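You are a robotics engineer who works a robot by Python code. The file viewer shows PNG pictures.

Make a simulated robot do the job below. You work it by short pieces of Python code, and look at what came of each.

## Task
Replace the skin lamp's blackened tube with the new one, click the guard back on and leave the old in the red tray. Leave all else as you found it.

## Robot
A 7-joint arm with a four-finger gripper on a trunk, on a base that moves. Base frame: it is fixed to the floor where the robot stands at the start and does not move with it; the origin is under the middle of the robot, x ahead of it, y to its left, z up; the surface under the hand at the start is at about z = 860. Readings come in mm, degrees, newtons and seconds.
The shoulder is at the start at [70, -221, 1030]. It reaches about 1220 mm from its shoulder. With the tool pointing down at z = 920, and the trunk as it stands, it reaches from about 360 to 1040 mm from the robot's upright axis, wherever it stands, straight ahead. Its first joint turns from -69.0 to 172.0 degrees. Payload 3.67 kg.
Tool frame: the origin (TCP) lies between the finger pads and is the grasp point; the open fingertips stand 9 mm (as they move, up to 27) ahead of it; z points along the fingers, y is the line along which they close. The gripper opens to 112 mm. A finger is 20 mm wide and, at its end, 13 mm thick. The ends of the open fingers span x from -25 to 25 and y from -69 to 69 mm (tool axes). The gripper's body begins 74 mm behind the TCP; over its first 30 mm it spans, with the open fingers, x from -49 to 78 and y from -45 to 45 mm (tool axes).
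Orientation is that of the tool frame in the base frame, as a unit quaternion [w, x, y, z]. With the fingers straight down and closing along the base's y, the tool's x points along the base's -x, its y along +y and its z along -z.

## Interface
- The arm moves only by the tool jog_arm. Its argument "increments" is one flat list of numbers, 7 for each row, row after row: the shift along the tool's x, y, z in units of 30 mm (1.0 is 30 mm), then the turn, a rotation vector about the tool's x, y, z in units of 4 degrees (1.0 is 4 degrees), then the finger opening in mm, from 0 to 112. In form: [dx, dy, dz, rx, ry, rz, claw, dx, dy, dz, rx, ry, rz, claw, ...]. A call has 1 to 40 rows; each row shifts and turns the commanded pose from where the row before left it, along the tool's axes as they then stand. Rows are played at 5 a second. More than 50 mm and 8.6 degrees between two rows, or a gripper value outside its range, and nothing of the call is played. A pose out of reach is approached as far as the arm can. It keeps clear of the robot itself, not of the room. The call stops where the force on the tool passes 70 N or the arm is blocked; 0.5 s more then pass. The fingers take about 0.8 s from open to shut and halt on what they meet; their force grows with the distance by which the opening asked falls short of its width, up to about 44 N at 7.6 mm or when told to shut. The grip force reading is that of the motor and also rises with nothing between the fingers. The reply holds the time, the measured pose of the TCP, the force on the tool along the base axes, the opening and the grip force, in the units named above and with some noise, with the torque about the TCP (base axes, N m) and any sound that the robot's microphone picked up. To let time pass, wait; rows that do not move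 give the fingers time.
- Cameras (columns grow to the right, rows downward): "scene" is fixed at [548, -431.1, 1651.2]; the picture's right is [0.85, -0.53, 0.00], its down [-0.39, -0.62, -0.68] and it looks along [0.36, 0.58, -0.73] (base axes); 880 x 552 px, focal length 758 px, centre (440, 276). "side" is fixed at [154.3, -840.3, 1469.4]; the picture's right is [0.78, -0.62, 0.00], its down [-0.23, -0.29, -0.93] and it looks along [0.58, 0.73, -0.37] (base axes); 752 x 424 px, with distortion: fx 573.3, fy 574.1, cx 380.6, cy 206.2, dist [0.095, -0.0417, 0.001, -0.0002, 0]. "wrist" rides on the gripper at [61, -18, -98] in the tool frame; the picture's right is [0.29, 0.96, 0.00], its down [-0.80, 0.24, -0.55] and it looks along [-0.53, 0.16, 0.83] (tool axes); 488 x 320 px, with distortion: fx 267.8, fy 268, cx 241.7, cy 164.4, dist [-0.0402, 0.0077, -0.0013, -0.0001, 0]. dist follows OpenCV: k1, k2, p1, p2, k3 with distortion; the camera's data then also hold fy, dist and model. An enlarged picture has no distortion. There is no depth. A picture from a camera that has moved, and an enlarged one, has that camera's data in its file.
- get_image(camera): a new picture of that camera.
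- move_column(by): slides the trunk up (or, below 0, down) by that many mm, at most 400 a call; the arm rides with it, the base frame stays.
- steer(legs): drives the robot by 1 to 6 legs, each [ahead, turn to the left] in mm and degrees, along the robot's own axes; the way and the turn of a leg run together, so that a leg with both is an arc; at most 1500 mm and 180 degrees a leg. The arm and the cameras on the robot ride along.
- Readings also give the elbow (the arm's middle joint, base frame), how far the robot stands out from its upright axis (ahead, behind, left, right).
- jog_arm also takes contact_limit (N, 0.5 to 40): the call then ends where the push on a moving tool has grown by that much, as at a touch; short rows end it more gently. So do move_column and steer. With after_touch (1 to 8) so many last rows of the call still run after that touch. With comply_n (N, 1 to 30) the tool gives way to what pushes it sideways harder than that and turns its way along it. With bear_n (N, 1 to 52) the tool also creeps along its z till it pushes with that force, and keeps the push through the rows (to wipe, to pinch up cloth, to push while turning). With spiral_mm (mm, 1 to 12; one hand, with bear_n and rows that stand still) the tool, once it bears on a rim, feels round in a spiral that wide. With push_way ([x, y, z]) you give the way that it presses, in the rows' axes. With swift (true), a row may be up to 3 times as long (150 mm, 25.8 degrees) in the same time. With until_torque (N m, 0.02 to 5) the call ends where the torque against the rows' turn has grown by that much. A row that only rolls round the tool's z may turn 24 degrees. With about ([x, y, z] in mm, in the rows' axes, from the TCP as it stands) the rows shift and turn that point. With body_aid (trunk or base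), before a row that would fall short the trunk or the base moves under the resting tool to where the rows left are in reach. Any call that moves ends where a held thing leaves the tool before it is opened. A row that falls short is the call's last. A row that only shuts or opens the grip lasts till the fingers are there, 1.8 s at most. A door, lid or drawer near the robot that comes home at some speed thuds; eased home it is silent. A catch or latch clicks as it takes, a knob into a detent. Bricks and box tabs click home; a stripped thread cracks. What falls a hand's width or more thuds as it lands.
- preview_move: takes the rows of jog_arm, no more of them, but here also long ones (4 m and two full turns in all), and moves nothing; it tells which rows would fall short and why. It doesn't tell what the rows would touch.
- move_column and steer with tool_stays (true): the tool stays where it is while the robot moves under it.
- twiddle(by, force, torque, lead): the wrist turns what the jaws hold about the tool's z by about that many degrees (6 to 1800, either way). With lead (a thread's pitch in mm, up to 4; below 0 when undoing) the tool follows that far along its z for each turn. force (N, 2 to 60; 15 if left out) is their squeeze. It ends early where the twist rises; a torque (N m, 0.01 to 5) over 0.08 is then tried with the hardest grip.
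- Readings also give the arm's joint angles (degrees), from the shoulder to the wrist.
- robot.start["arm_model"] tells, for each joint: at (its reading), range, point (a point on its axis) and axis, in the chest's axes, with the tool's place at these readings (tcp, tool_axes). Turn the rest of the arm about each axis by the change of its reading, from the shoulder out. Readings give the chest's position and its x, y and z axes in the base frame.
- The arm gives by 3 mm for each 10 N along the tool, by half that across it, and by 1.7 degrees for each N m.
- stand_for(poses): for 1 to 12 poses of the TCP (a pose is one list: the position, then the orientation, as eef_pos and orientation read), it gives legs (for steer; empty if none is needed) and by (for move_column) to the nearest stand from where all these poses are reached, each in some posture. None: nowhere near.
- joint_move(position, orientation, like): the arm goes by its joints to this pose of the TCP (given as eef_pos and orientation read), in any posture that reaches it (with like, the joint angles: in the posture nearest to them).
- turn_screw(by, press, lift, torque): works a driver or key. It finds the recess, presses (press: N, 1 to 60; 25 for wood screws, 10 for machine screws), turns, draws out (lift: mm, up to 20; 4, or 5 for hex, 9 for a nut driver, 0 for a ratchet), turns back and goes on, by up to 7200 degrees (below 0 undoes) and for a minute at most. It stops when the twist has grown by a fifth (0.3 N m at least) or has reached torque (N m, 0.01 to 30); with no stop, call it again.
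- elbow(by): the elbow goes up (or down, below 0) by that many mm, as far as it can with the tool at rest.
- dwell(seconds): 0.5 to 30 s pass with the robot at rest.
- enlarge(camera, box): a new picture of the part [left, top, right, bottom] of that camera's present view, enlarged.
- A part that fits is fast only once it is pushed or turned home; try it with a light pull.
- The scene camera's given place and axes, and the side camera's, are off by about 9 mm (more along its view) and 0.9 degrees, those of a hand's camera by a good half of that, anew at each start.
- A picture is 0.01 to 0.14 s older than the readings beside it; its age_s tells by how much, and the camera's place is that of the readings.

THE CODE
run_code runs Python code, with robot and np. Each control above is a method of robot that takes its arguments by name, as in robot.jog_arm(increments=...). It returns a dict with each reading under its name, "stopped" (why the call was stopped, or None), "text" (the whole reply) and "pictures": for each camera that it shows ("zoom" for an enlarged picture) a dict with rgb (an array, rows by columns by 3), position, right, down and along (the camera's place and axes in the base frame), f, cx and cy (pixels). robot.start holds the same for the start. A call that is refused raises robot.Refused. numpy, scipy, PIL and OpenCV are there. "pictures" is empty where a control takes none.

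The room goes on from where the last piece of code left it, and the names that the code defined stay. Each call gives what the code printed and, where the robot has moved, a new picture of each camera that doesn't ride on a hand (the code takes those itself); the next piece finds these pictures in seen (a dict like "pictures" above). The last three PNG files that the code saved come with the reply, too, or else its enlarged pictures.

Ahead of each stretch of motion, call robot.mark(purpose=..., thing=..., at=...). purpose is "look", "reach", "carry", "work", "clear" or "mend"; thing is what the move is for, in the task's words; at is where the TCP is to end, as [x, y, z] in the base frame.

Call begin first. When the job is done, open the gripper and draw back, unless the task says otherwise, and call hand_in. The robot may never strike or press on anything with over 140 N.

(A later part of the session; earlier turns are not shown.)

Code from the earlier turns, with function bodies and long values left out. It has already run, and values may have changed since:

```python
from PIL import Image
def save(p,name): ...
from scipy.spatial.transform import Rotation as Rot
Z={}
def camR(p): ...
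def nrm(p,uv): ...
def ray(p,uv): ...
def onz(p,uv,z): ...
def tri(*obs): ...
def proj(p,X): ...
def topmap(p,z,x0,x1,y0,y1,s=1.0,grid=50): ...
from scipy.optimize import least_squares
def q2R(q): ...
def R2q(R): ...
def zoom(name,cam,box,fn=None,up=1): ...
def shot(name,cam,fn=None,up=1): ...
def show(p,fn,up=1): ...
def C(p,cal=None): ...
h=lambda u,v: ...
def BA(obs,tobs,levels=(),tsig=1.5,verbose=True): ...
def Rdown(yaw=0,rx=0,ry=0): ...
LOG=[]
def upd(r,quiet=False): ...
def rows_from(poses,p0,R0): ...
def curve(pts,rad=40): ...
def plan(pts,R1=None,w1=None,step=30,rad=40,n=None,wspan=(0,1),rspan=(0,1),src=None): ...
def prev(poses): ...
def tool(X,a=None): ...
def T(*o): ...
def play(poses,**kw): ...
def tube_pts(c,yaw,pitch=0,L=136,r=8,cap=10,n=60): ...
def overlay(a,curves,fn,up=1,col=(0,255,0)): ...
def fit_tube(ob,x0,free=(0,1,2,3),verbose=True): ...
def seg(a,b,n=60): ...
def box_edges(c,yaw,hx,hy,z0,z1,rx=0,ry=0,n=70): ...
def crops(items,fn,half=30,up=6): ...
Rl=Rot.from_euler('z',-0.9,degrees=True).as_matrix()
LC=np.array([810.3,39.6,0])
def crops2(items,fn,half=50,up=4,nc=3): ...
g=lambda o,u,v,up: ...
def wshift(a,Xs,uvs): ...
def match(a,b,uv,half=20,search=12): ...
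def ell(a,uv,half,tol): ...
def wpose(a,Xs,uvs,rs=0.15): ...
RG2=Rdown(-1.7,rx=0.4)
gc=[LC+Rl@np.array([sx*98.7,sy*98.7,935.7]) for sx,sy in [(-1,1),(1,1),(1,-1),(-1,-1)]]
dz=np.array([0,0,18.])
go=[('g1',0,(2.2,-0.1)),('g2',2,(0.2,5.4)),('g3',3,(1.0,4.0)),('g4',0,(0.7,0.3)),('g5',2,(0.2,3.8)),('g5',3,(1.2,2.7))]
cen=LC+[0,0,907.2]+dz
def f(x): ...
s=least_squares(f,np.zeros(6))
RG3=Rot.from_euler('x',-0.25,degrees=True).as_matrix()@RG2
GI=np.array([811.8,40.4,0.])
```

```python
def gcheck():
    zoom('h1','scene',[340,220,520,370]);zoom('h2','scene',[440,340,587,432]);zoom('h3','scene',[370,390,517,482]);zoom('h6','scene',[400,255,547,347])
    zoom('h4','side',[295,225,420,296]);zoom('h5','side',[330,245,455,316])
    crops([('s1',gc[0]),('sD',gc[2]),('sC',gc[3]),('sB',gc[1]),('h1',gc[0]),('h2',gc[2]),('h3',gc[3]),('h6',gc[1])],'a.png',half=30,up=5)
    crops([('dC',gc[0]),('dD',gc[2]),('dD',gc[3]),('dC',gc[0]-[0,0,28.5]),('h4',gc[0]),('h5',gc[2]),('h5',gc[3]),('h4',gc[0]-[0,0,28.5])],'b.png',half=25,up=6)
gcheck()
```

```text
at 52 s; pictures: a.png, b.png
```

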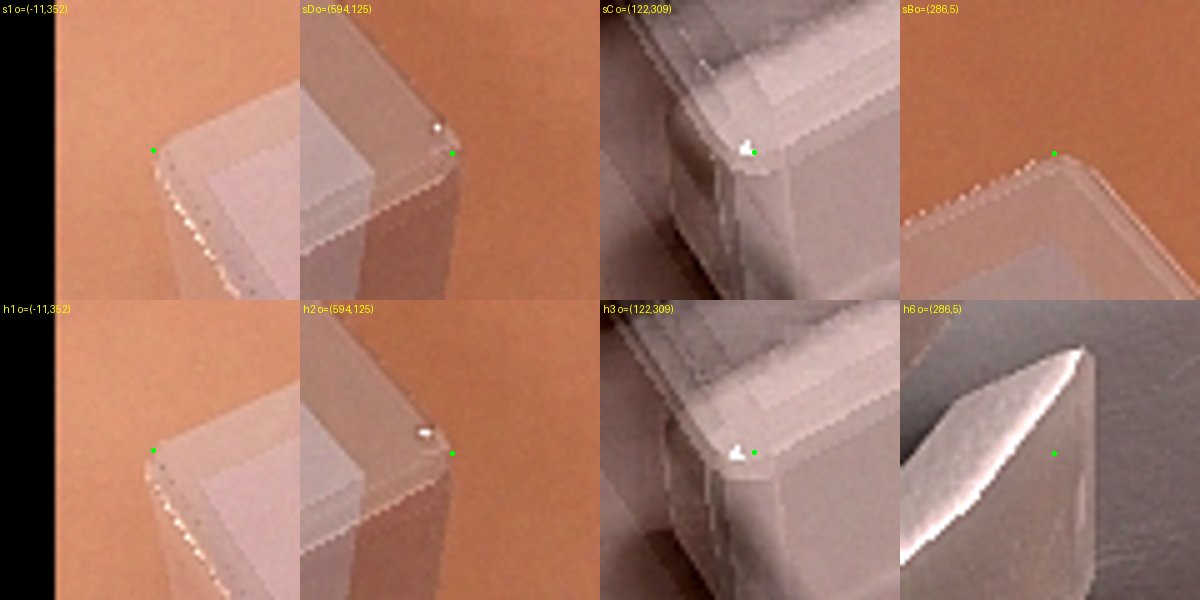

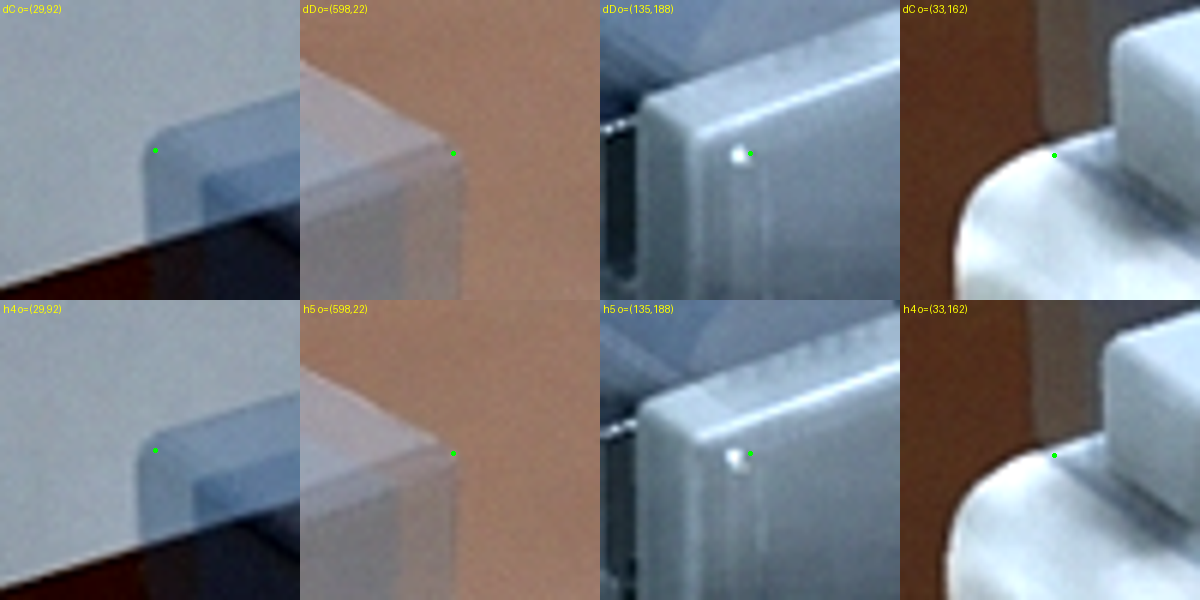

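```python
r=play([(GI+[0,0,z],RG3,0) for z in (965,967.5,969,969,969)])
zoom('k1','scene',[340,220,520,370]);zoom('k2','scene',[440,340,587,432])
print(match('h1','k1',(22,384),10),match('h2','k2',(615,155),14))
```

```text
time_s: 52.9
eef_pos: [811.6, 43.1, 969.2]
orientation: [-0.001, 0.715, 0.699, -0.001]
wrist_force: [1.5, -2.8, -6.6]
mean force: [1.38, -1.74, -5.47]
torque: [0.69, -0.15, 0.04]
gripper_width: 16.0
grasp_force: 43.3
joint angles: [142.1, -11.5, 16.2, 81.9, -1.2, -58.8, 111.8]
elbow: [407.4, -107.0, 1411.4]
joints allow a turn about the tool's z of: [10.0, -320.0]
trunk travel left (down, up): [-478.0, 362.0]
robot x, y, heading: [1.0, -1.2, -0.1]
stands out: [877.0, 280.0, 300.0, 301.0]
chest position: [1.6, -0.5, 1030.6]
chest axes: [[1.0, -0.0001, -0.0007], [0.0001, 1.0, 0.0003], [0.0007, -0.0003, 1.0]]
rot vs RB (base rotvec deg) [ 0.    0.16 -1.3 ] cmd [811.8  40.4 969. ]
[ 0.13 -0.12] [-0.02 -0.04]
at 53 s; pictures: scene, side, 165_zoom.png, 166_zoom.png
```

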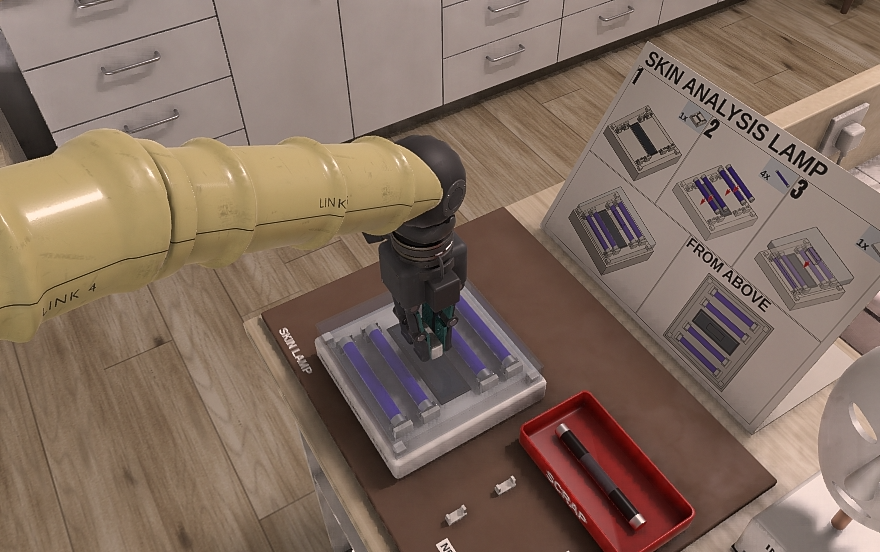

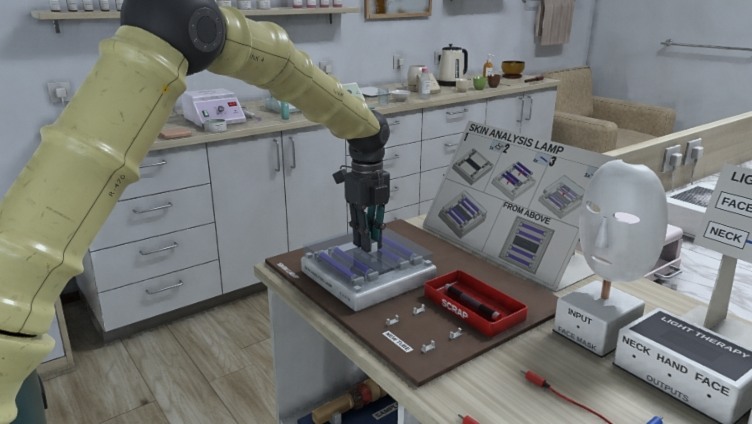

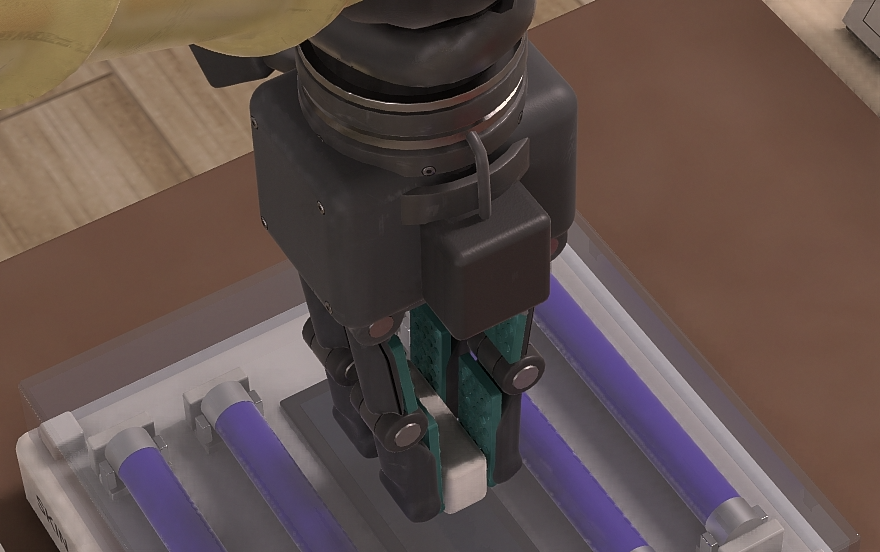

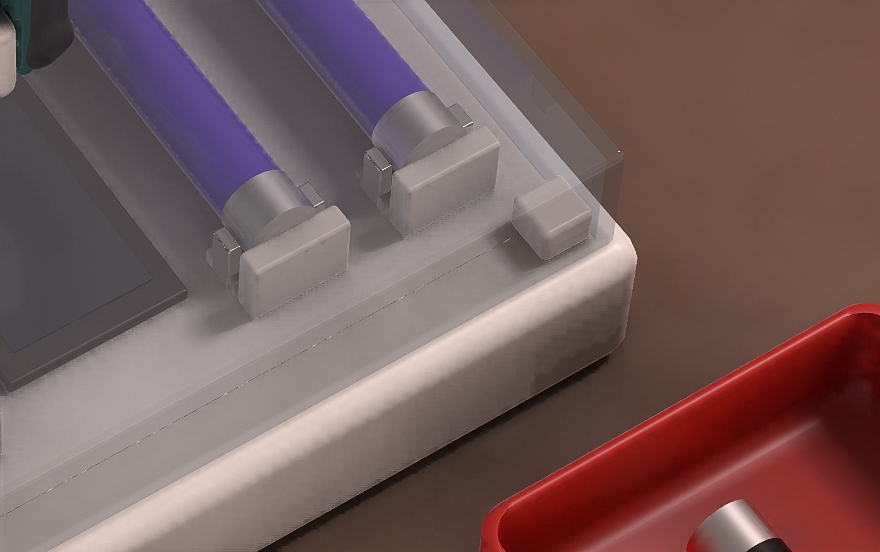

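```python
robot.mark(purpose='clear',thing='guard',at=[740,40,1110])
r=play([(GI+[0,0,967.5],RG3,24),(GI+[0,0,967.5],RG3,45)])
r=play(plan([(811.8,40.4,1050),(740,40,1110)],RG3,100,step=30,rad=45))
gcheck()
zoom('f1','scene',[290,240,720,552],'c.png')
```

```text
time_s: 53.7
eef_pos: [811.9, 43.6, 969.0]
orientation: [-0.002, 0.719, 0.695, 0.0]
wrist_force: [-0.6, -0.2, 0.1]
torque: [0.01, 0.0, 0.0]
gripper_width: 44.9
grasp_force: 0.0
joint angles: [142.0, -11.6, 16.1, 81.8, -1.0, -58.7, 112.1]
elbow: [410.2, -107.2, 1406.6]
joints allow a turn about the tool's z of: [10.0, -320.0]
trunk travel left (down, up): [-478.0, 362.0]
robot x, y, heading: [1.0, -1.2, -0.1]
stands out: [877.0, 280.0, 300.0, 301.0]
chest position: [1.3, -0.3, 1030.8]
chest axes: [[1.0, 0.0001, -0.0004], [-0.0001, 1.0, 0.0001], [0.0004, -0.0001, 1.0]]
heard: pop
rot vs RB (base rotvec deg) [ 0.16  0.16 -1.94] cmd [811.8  40.4 967.5]
time_s: 55.8
eef_pos: [740.6, 41.7, 1110.8]
orientation: [-0.004, 0.719, 0.695, 0.001]
wrist_force: [0.1, -0.1, -0.4]
torque: [0.04, -0.01, -0.05]
gripper_width: 100.1
grasp_force: 0.1
joint angles: [155.3, -9.2, 19.4, 86.1, 0.2, -67.7, 113.1]
elbow: [315.2, -129.1, 1481.0]
joints allow a turn about the tool's z of: [30.0, -330.0]
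trunk travel left (down, up): [-478.0, 362.0]
robot x, y, heading: [1.0, -1.2, -0.1]
stands out: [814.0, 280.0, 300.0, 300.0]
chest position: [1.2, -0.5, 1031.1]
chest axes: [[1.0, 0.0, -0.0003], [0.0, 1.0, 0.0003], [0.0003, -0.0003, 1.0]]
rot vs RB (base rotvec deg) [ 0.41  0.24 -1.94] cmd [ 740.   40. 1110.]
at 56 s; pictures: scene, side, a.png, b.png, c.png
```

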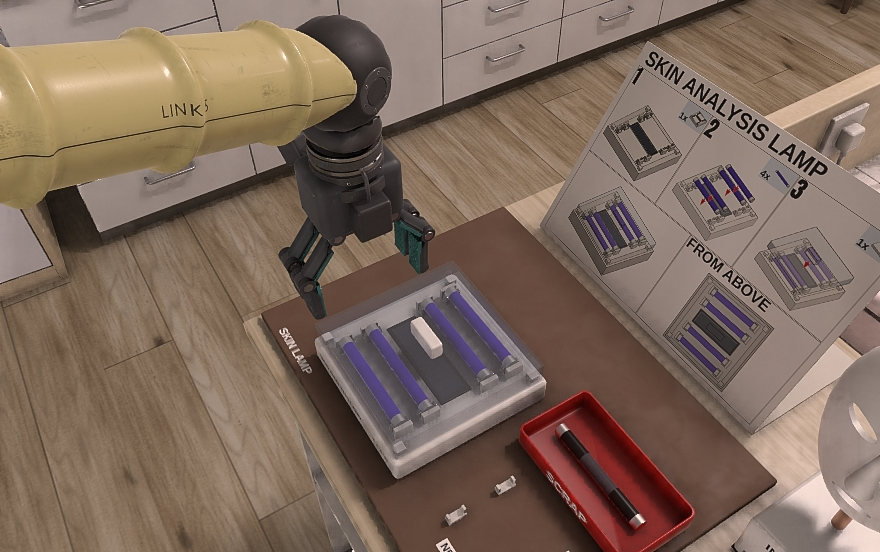

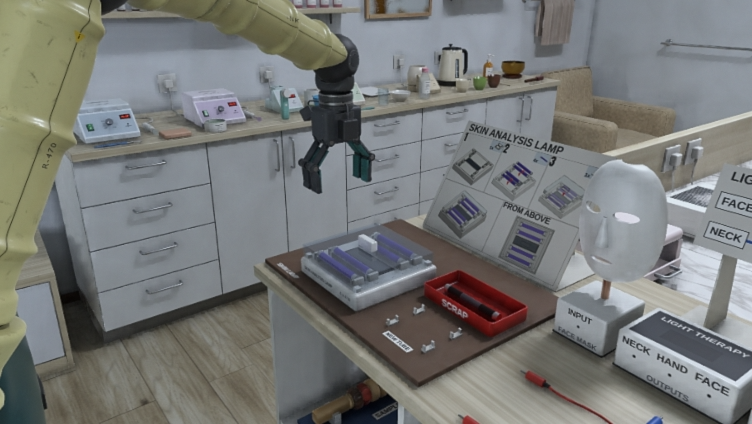

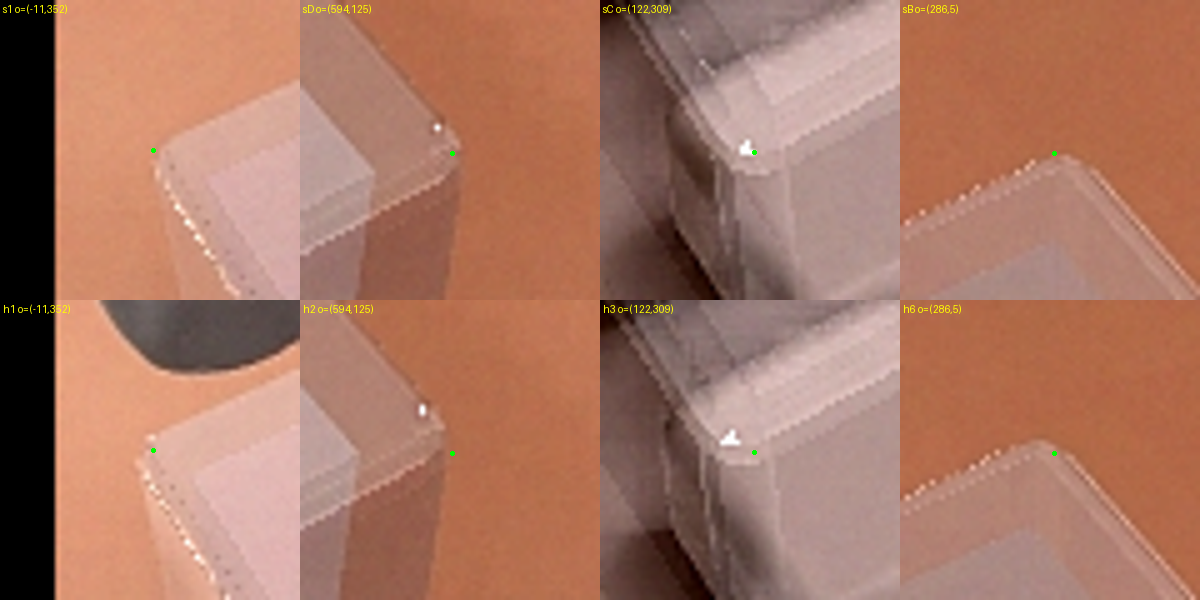

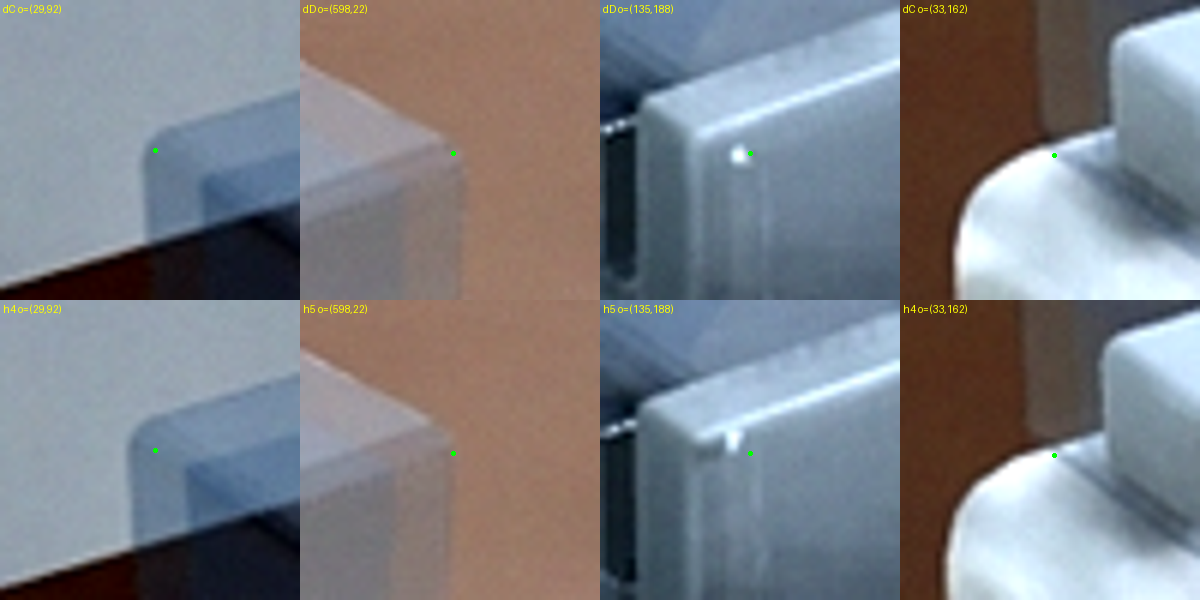

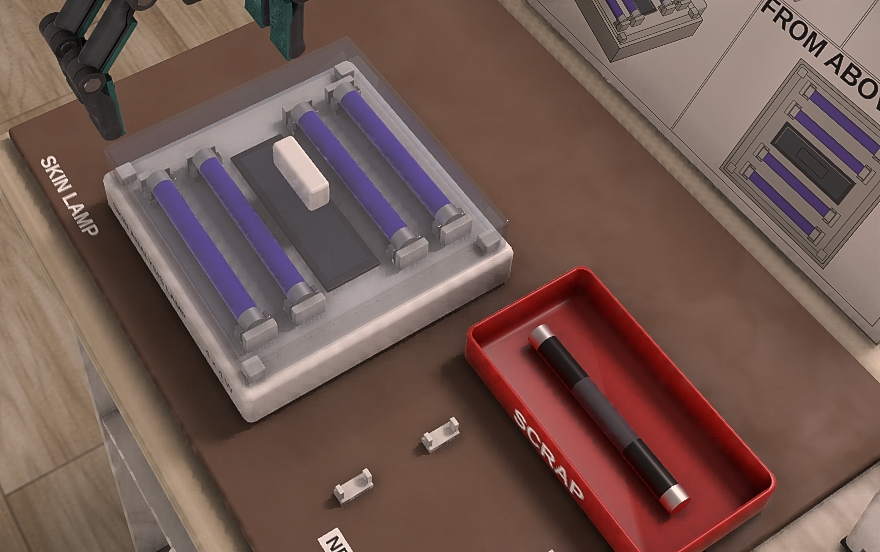

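```python
RG4=Rdown(-1.35,rx=0.0)
GI=np.array([811.4,40.3,0.])
robot.mark(purpose='mend',thing='guard',at=[811.4,40.3,968])
P=plan([(GI[0],GI[1],1045),(GI[0],GI[1],972)],RG4,30,step=30,rad=40,wspan=(0,0.8))+[(GI+[0,0,968.3],RG4,30)]
r=play(P)
shot('w23','wrist'); zoom('w23a','wrist',[160,60,340,200]); zoom('s23','scene',[355,275,502,367],'b.png')
Image.fromarray(np.hstack([Z['w3a']['rgb'],Z['w23a']['rgb']])).save('a.png')
```

```text
time_s: 57.9
eef_pos: [813.5, 41.3, 970.3]
orientation: [-0.005, 0.716, 0.698, -0.001]
wrist_force: [0.6, 1.3, -0.3]
torque: [0.0, 0.02, 0.01]
gripper_width: 30.1
grasp_force: 0.0
joint angles: [141.9, -11.2, 16.4, 81.7, -1.3, -59.1, 111.8]
elbow: [410.7, -108.3, 1408.9]
joints allow a turn about the tool's z of: [10.0, -320.0]
trunk travel left (down, up): [-478.0, 362.0]
robot x, y, heading: [1.0, -1.2, -0.1]
stands out: [878.0, 280.0, 300.0, 300.0]
chest position: [1.2, -0.2, 1030.8]
chest axes: [[1.0, 0.0, -0.0002], [0.0, 1.0, 0.0], [0.0002, 0.0, 1.0]]
rot vs RB (base rotvec deg) [ 0.32  0.49 -1.46] cmd [811.4  40.3 968.3]
at 58 s; pictures: scene, side, b.png, a.png
```

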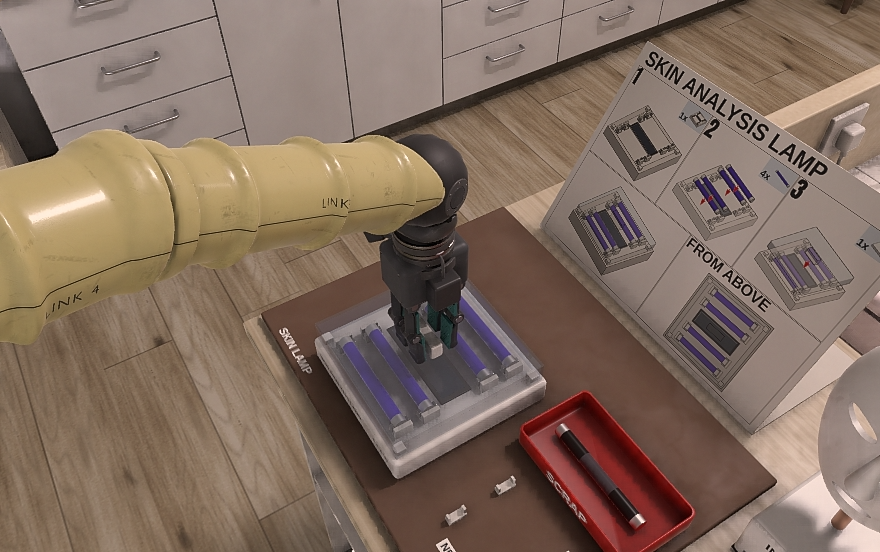

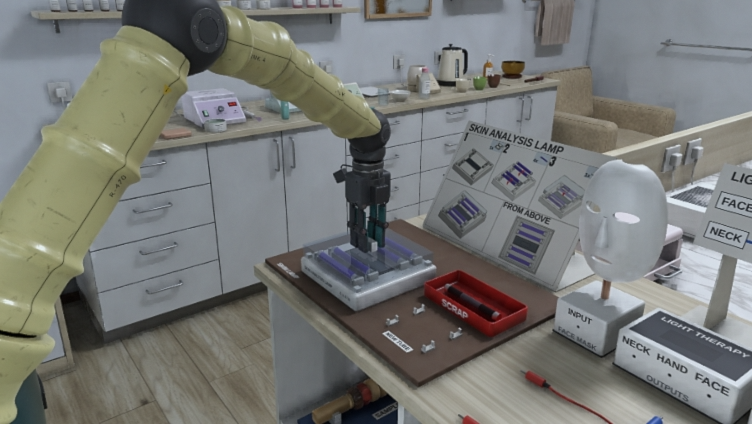

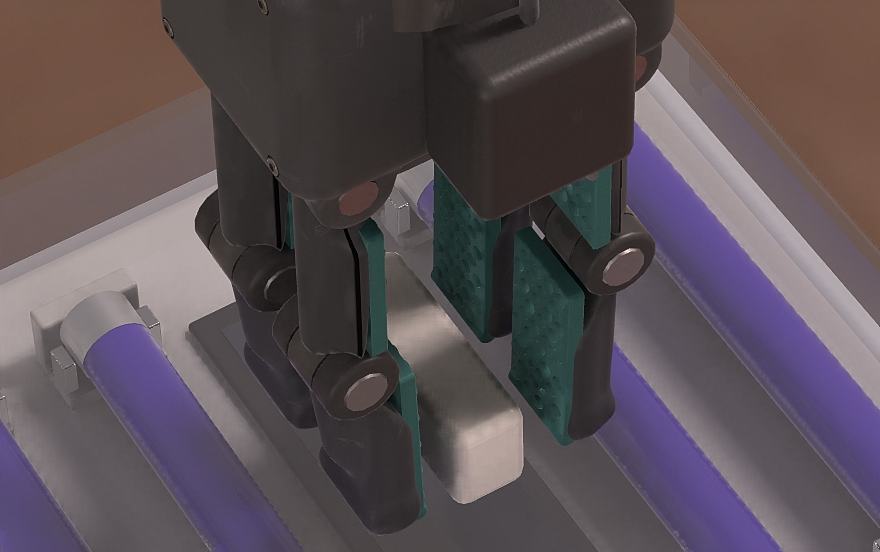

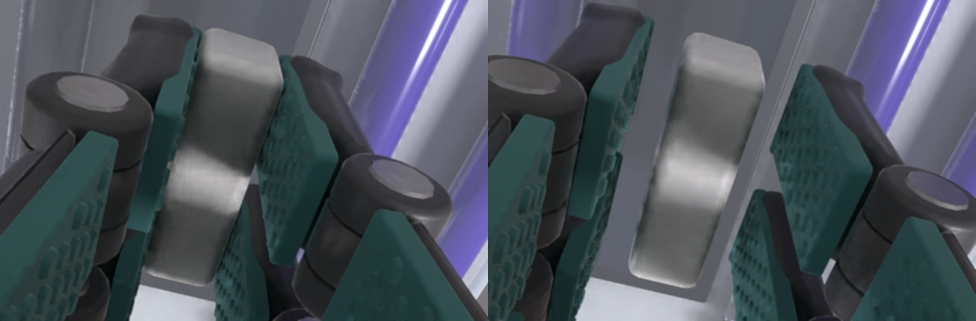

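```python
GI=np.array([811.0,40.3,0.])
RG5=Rot.from_euler('xy',[-0.15,-0.2],degrees=True).as_matrix()@RG4
r=play([(GI+[0,0,968.3],RG5,20),(GI+[0,0,968.3],RG5,12),(GI+[0,0,968.3],RG5,12)])
r=play([(GI+[0,0,z],RG5,12) for z in (970.5,974,977.5,979.5)])
zoom('g1','scene',[270,275,417,367]);zoom('g2','scene',[440,320,587,412]);zoom('g3','scene',[340,390,487,482])
zoom('g4','side',[270,215,395,286]);zoom('g5','side',[330,230,455,301])
dz=np.array([0,0,12.])
crops([('s1',gc[0]),('sD',gc[2]),('sC',gc[3]),('sB',gc[1]),('g1',gc[0]+dz),('g2',gc[2]+dz),('g3',gc[3]+dz),('g3',gc[3]+dz-[0,0,28.5])],'a.png',half=30,up=5)
crops([('dC',gc[0]),('dD',gc[2]),('dD',gc[3]),('dC',gc[0]-[0,0,28.5]),('g4',gc[0]+dz),('g5',gc[2]+dz),('g5',gc[3]+dz),('g4',gc[0]+dz-[0,0,28.5])],'b.png',half=25,up=6)
zoom('m2','scene',[440,340,587,432]);zoom('m3','scene',[370,390,517,482])
for a,b,uv,z in [('sD','m2',(618,345),875),('sC','m3',(165,515),875)]:
    d=match(a,b,uv,16); print('lamp shift',d,onz(C(a),uv+d,z)-onz(C(a),uv,z))
```

```text
time_s: 58.8
eef_pos: [811.8, 43.1, 969.6]
orientation: [0.001, 0.716, 0.698, 0.001]
wrist_force: [-0.8, -0.8, -0.4]
mean force: [0.48, -0.32, 0.66]
torque: [0.0, 0.03, -0.02]
gripper_width: 15.9
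grasp_force: 22.2
joint angles: [142.1, -11.5, 16.3, 82.0, -1.4, -58.6, 112.0]
elbow: [408.3, -108.1, 1411.1]
joints allow a turn about the tool's z of: [10.0, -320.0]
trunk travel left (down, up): [-478.0, 362.0]
robot x, y, heading: [1.0, -1.2, -0.1]
stands out: [876.0, 280.0, 300.0, 301.0]
chest position: [1.1, -0.3, 1030.8]
chest axes: [[1.0, 0.0, -0.0002], [0.0, 1.0, 0.0001], [0.0002, -0.0001, 1.0]]
rot vs RB (base rotvec deg) [ 0.   -0.16 -1.46] cmd [811.   40.3 968.3]
time_s: 59.9
eef_pos: [811.6, 42.1, 980.7]
orientation: [0.0, 0.716, 0.698, 0.0]
wrist_force: [0.9, 0.1, -2.0]
torque: [0.02, 0.0, 0.03]
gripper_width: 15.9
grasp_force: 21.6
joint angles: [142.6, -11.4, 16.3, 81.4, -1.2, -59.7, 111.8]
elbow: [406.3, -110.8, 1412.7]
joints allow a turn about the tool's z of: [10.0, -320.0]
trunk travel left (down, up): [-478.0, 362.0]
robot x, y, heading: [1.0, -1.2, -0.1]
stands out: [876.0, 280.0, 300.0, 301.0]
chest position: [1.3, -0.3, 1030.8]
chest axes: [[1.0, 0.0, -0.0004], [0.0, 1.0, 0.0001], [0.0004, -0.0001, 1.0]]
rot vs RB (base rotvec deg) [ 0.    0.   -1.46] cmd [811.   40.3 979.5]
lamp shift [-1.64 -0.59] [-0.19  0.29 -0.  ]
lamp shift [-0.15  1.59] [-0.19 -0.26  0.  ]
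at 60 s; pictures: scene, side, a.png, b.png
```

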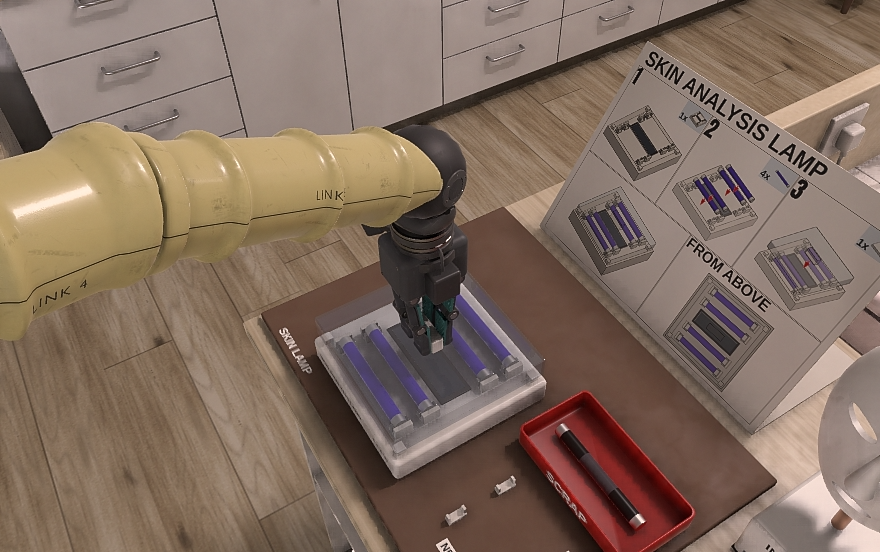

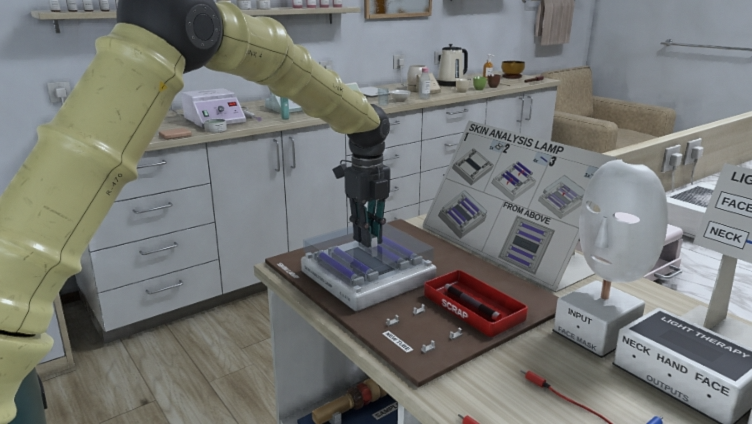

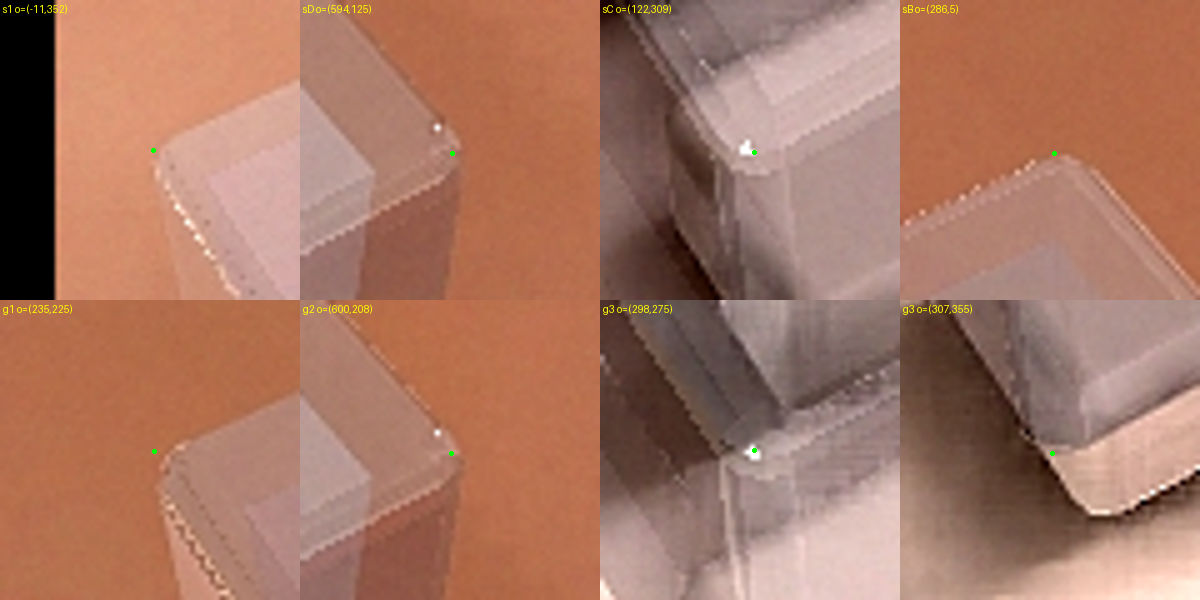

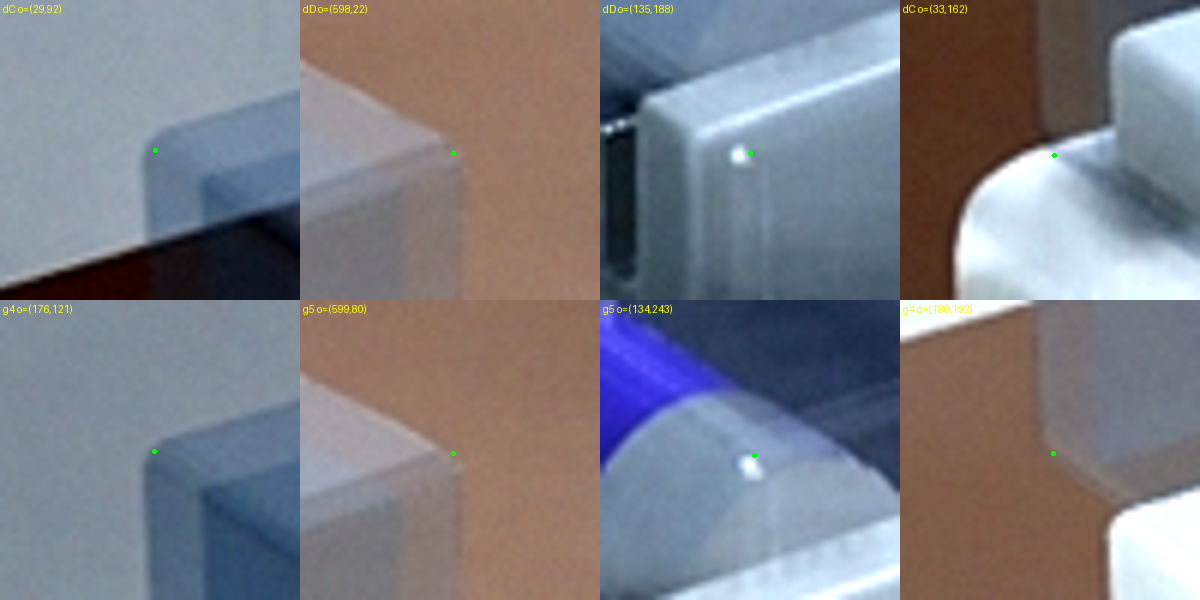

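```python
GI=np.array([810.8,40.3,0.])
r=play([(GI+[0,0,z],RG5,12) for z in (977,974.5,972,970,968.3,966.8,965.3,964,963,963,963)],contact_limit=15)
gcheck()
```

```text
time_s: 62.3
eef_pos: [811.9, 41.9, 969.8]
orientation: [0.001, 0.716, 0.698, 0.001]
wrist_force: [-0.9, 0.2, 7.4]
mean force: [-0.63, -0.2, 6.94]
torque: [-0.35, 0.03, -0.08]
gripper_width: 15.9
grasp_force: 22.0
joint angles: [142.0, -11.6, 16.1, 81.9, -1.1, -58.6, 111.7]
elbow: [409.9, -106.8, 1407.9]
joints allow a turn about the tool's z of: [10.0, -320.0]
trunk travel left (down, up): [-478.0, 362.0]
robot x, y, heading: [1.0, -1.2, -0.1]
stands out: [876.0, 280.0, 300.0, 301.0]
chest position: [0.9, -0.7, 1031.2]
chest axes: [[1.0, 0.0001, 0.0003], [-0.0001, 1.0, 0.0002], [-0.0003, -0.0002, 1.0]]
heard: snap
rot vs RB (base rotvec deg) [ 0.   -0.16 -1.46] cmd [810.8  40.3 963. ]
at 62 s; pictures: scene, side, a.png, b.png
```

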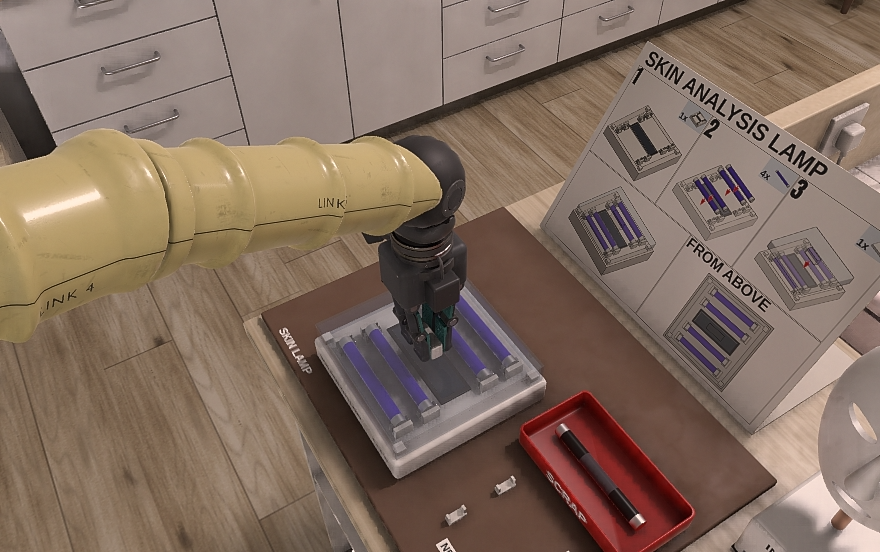

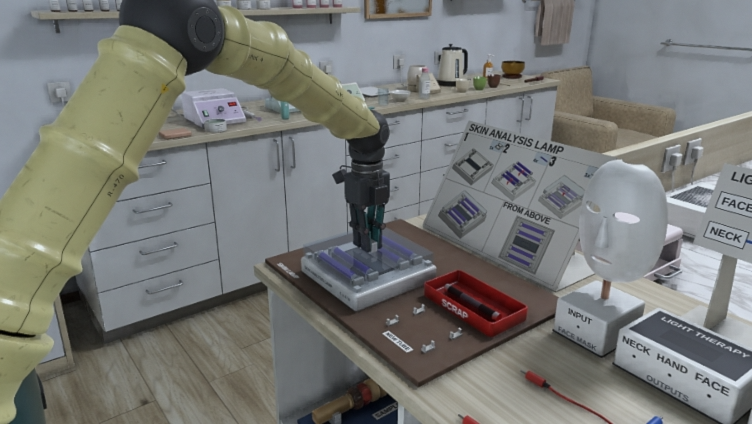

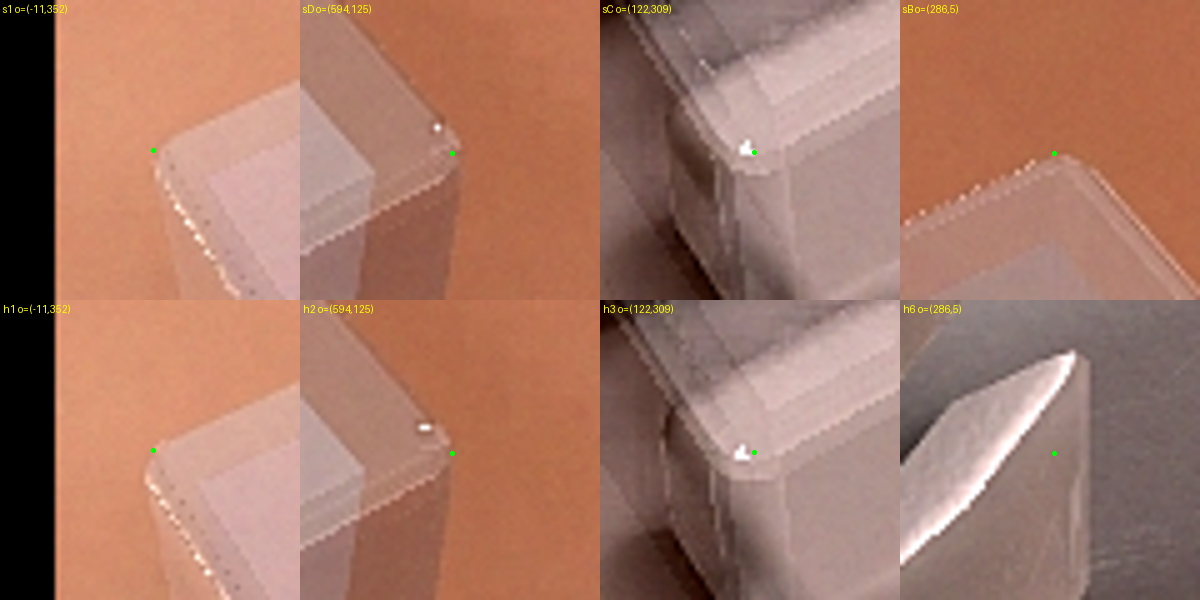

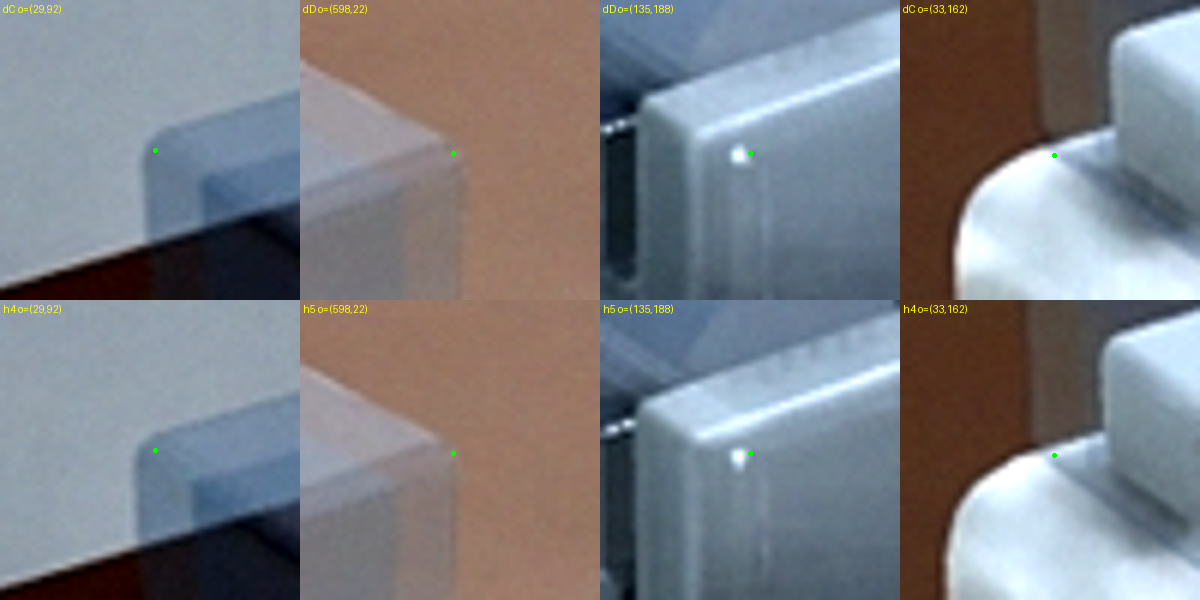

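```python
robot.mark(purpose='work',thing='guard',at=[810.8,40.3,967.5])
r=play([(GI+[0,0,z],RG5,12) for z in (965.5,967.5,967.5,967.5)])
if 'pop' not in r['text']:
    robot.mark(purpose='clear',thing='guard',at=[810.8,40.3,965])
    r=play([(GI+[0,0,965],RG5,w) for w in (12,12,16,24,40)])
gcheck()
```

```text
time_s: 63.2
eef_pos: [811.9, 41.9, 969.8]
orientation: [0.001, 0.716, 0.698, 0.001]
wrist_force: [2.2, -1.8, -0.8]
mean force: [2.21, -1.06, -1.36]
torque: [0.4, -0.05, 0.07]
gripper_width: 15.9
grasp_force: 21.5
joint angles: [142.2, -11.6, 16.1, 82.1, -1.1, -58.5, 111.7]
elbow: [409.8, -104.8, 1407.9]
joints allow a turn about the tool's z of: [10.0, -320.0]
trunk travel left (down, up): [-478.0, 362.0]
robot x, y, heading: [1.0, -1.2, -0.1]
stands out: [876.0, 280.0, 300.0, 301.0]
chest position: [0.8, 0.7, 1031.0]
chest axes: [[1.0, -0.0001, -0.0005], [0.0001, 1.0, 0.0002], [0.0005, -0.0002, 1.0]]
rot vs RB (base rotvec deg) [ 0.   -0.16 -1.46] cmd [810.8  40.3 967.5]
time_s: 64.7
eef_pos: [811.4, 41.7, 967.7]
orientation: [0.0, 0.715, 0.699, 0.001]
wrist_force: [0.0, -0.9, 0.7]
mean force: [0.26, -0.44, 0.47]
torque: [-0.01, -0.01, -0.02]
gripper_width: 40.4
grasp_force: 0.1
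joint angles: [142.1, -11.7, 16.1, 82.2, -1.1, -58.3, 111.7]
elbow: [406.9, -106.9, 1407.1]
joints allow a turn about the tool's z of: [10.0, -320.0]
trunk travel left (down, up): [-478.0, 362.0]
robot x, y, heading: [1.0, -1.2, -0.1]
stands out: [875.0, 280.0, 300.0, 301.0]
chest position: [0.5, 0.8, 1031.1]
chest axes: [[1.0, 0.0, -0.0002], [0.0, 1.0, 0.0001], [0.0002, -0.0001, 1.0]]
rot vs RB (base rotvec deg) [ 0.08 -0.08 -1.3 ] cmd [810.8  40.3 965. ]
at 65 s; pictures: scene, side, a.png, b.png
```

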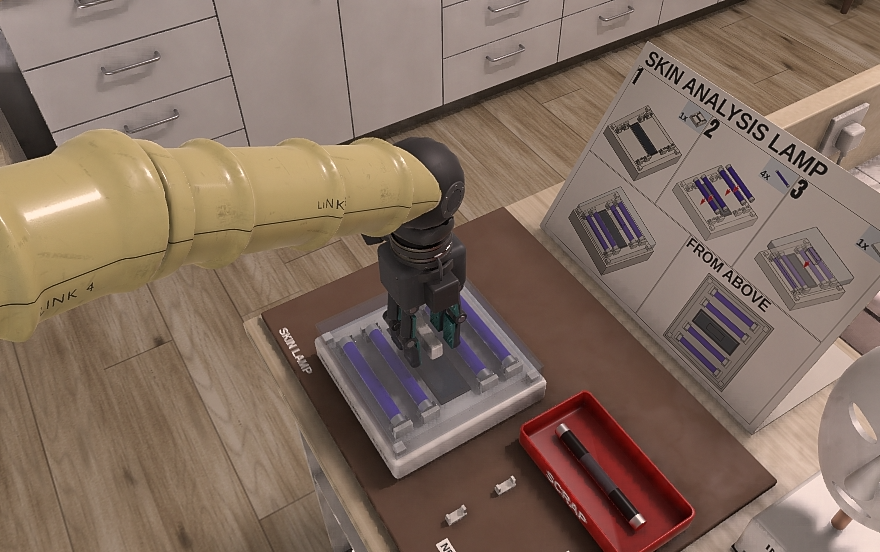

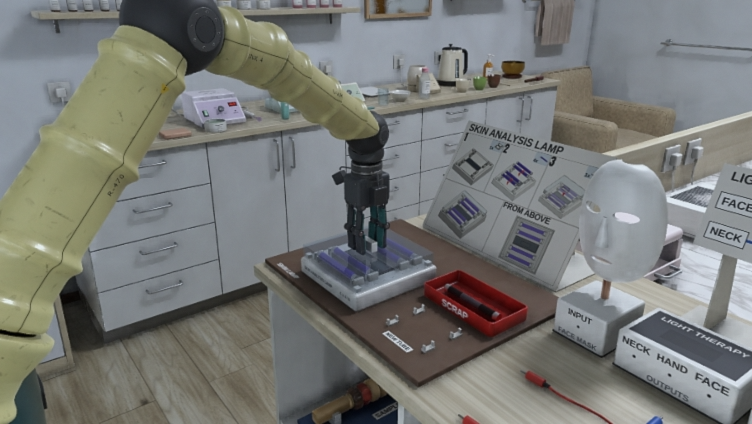

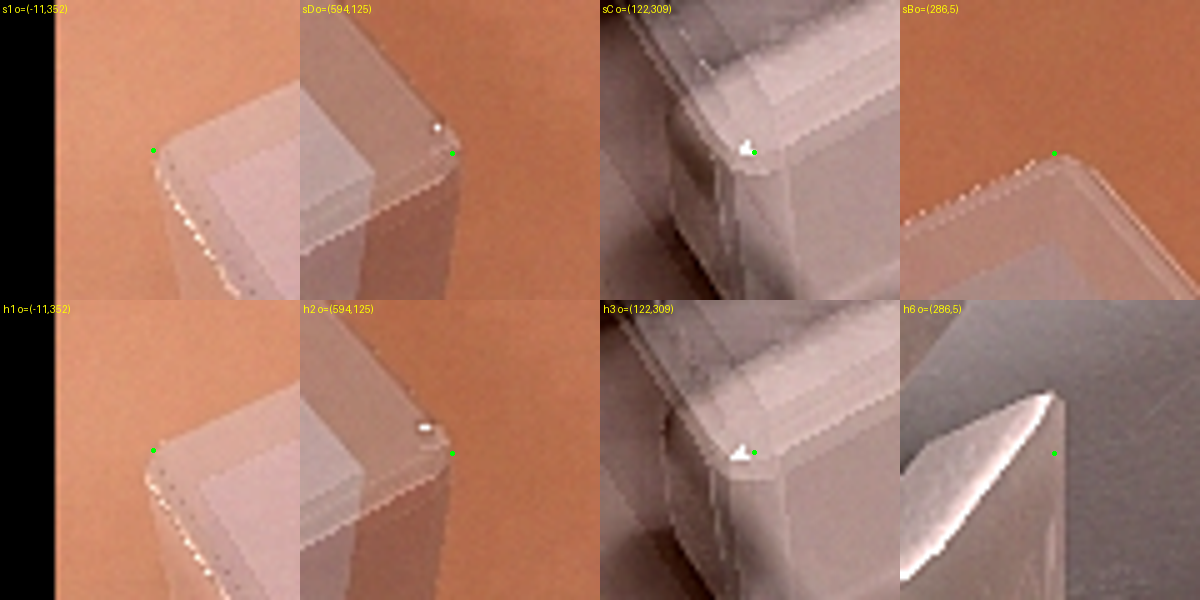

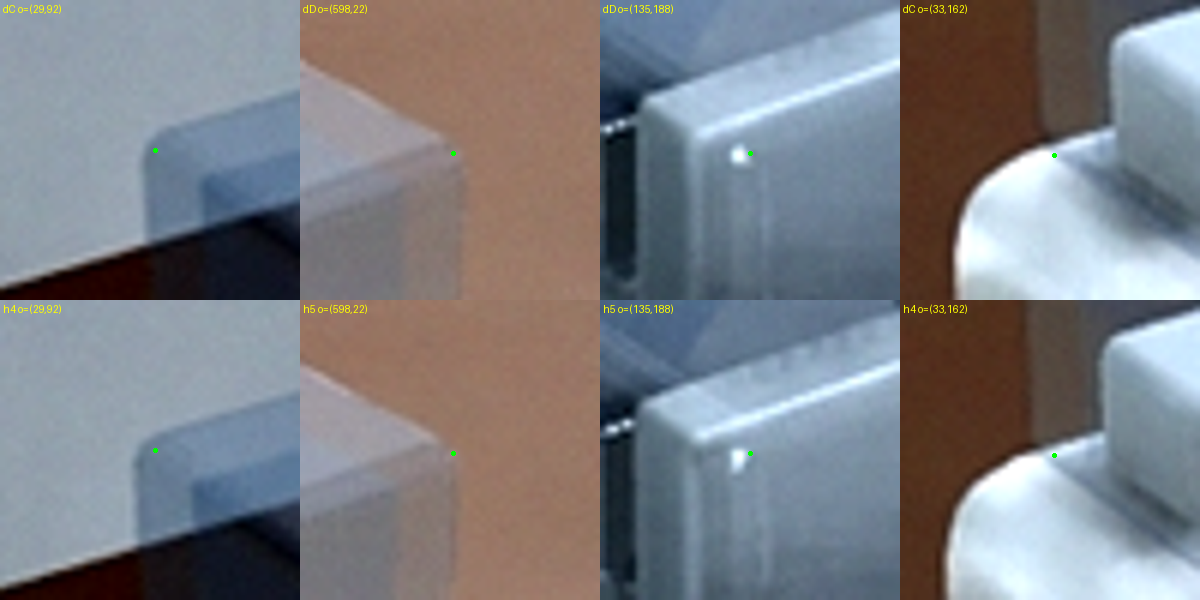

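```python
robot.mark(purpose='clear',thing='guard',at=[740,40,1115])
r=play(plan([(GI[0],GI[1],1050),(740,40,1115)],RG5,100,step=30,rad=45))
gcheck()
zoom('f2','side',[245,200,752,424],'c.png')
print([ (l['time_s'],l.get('heard')) for l in LOG if l.get('heard')])
```

```text
time_s: 66.8
eef_pos: [740.5, 43.0, 1116.7]
orientation: [0.001, 0.715, 0.699, 0.003]
wrist_force: [0.6, 0.5, 0.9]
torque: [0.02, 0.0, 0.01]
gripper_width: 100.0
grasp_force: 0.0
joint angles: [155.7, -9.3, 19.4, 85.9, 0.1, -67.9, 112.7]
elbow: [310.8, -128.0, 1480.9]
joints allow a turn about the tool's z of: [20.0, -330.0]
trunk travel left (down, up): [-478.0, 362.0]
robot x, y, heading: [1.0, -1.2, -0.1]
stands out: [814.0, 280.0, 300.0, 300.0]
chest position: [0.6, 0.8, 1031.1]
chest axes: [[1.0, 0.0, -0.0003], [0.0, 1.0, 0.0001], [0.0003, -0.0001, 1.0]]
rot vs RB (base rotvec deg) [ 0.16 -0.32 -1.3 ] cmd [ 740.   40. 1115.]
[(7.6, 'pop'), (22.9, 'pop'), (37.9, 'snap'), (51.8, 'snap'), (53.7, 'pop'), (62.3, 'snap')]
at 67 s; pictures: scene, side, a.png, b.png, c.png
```

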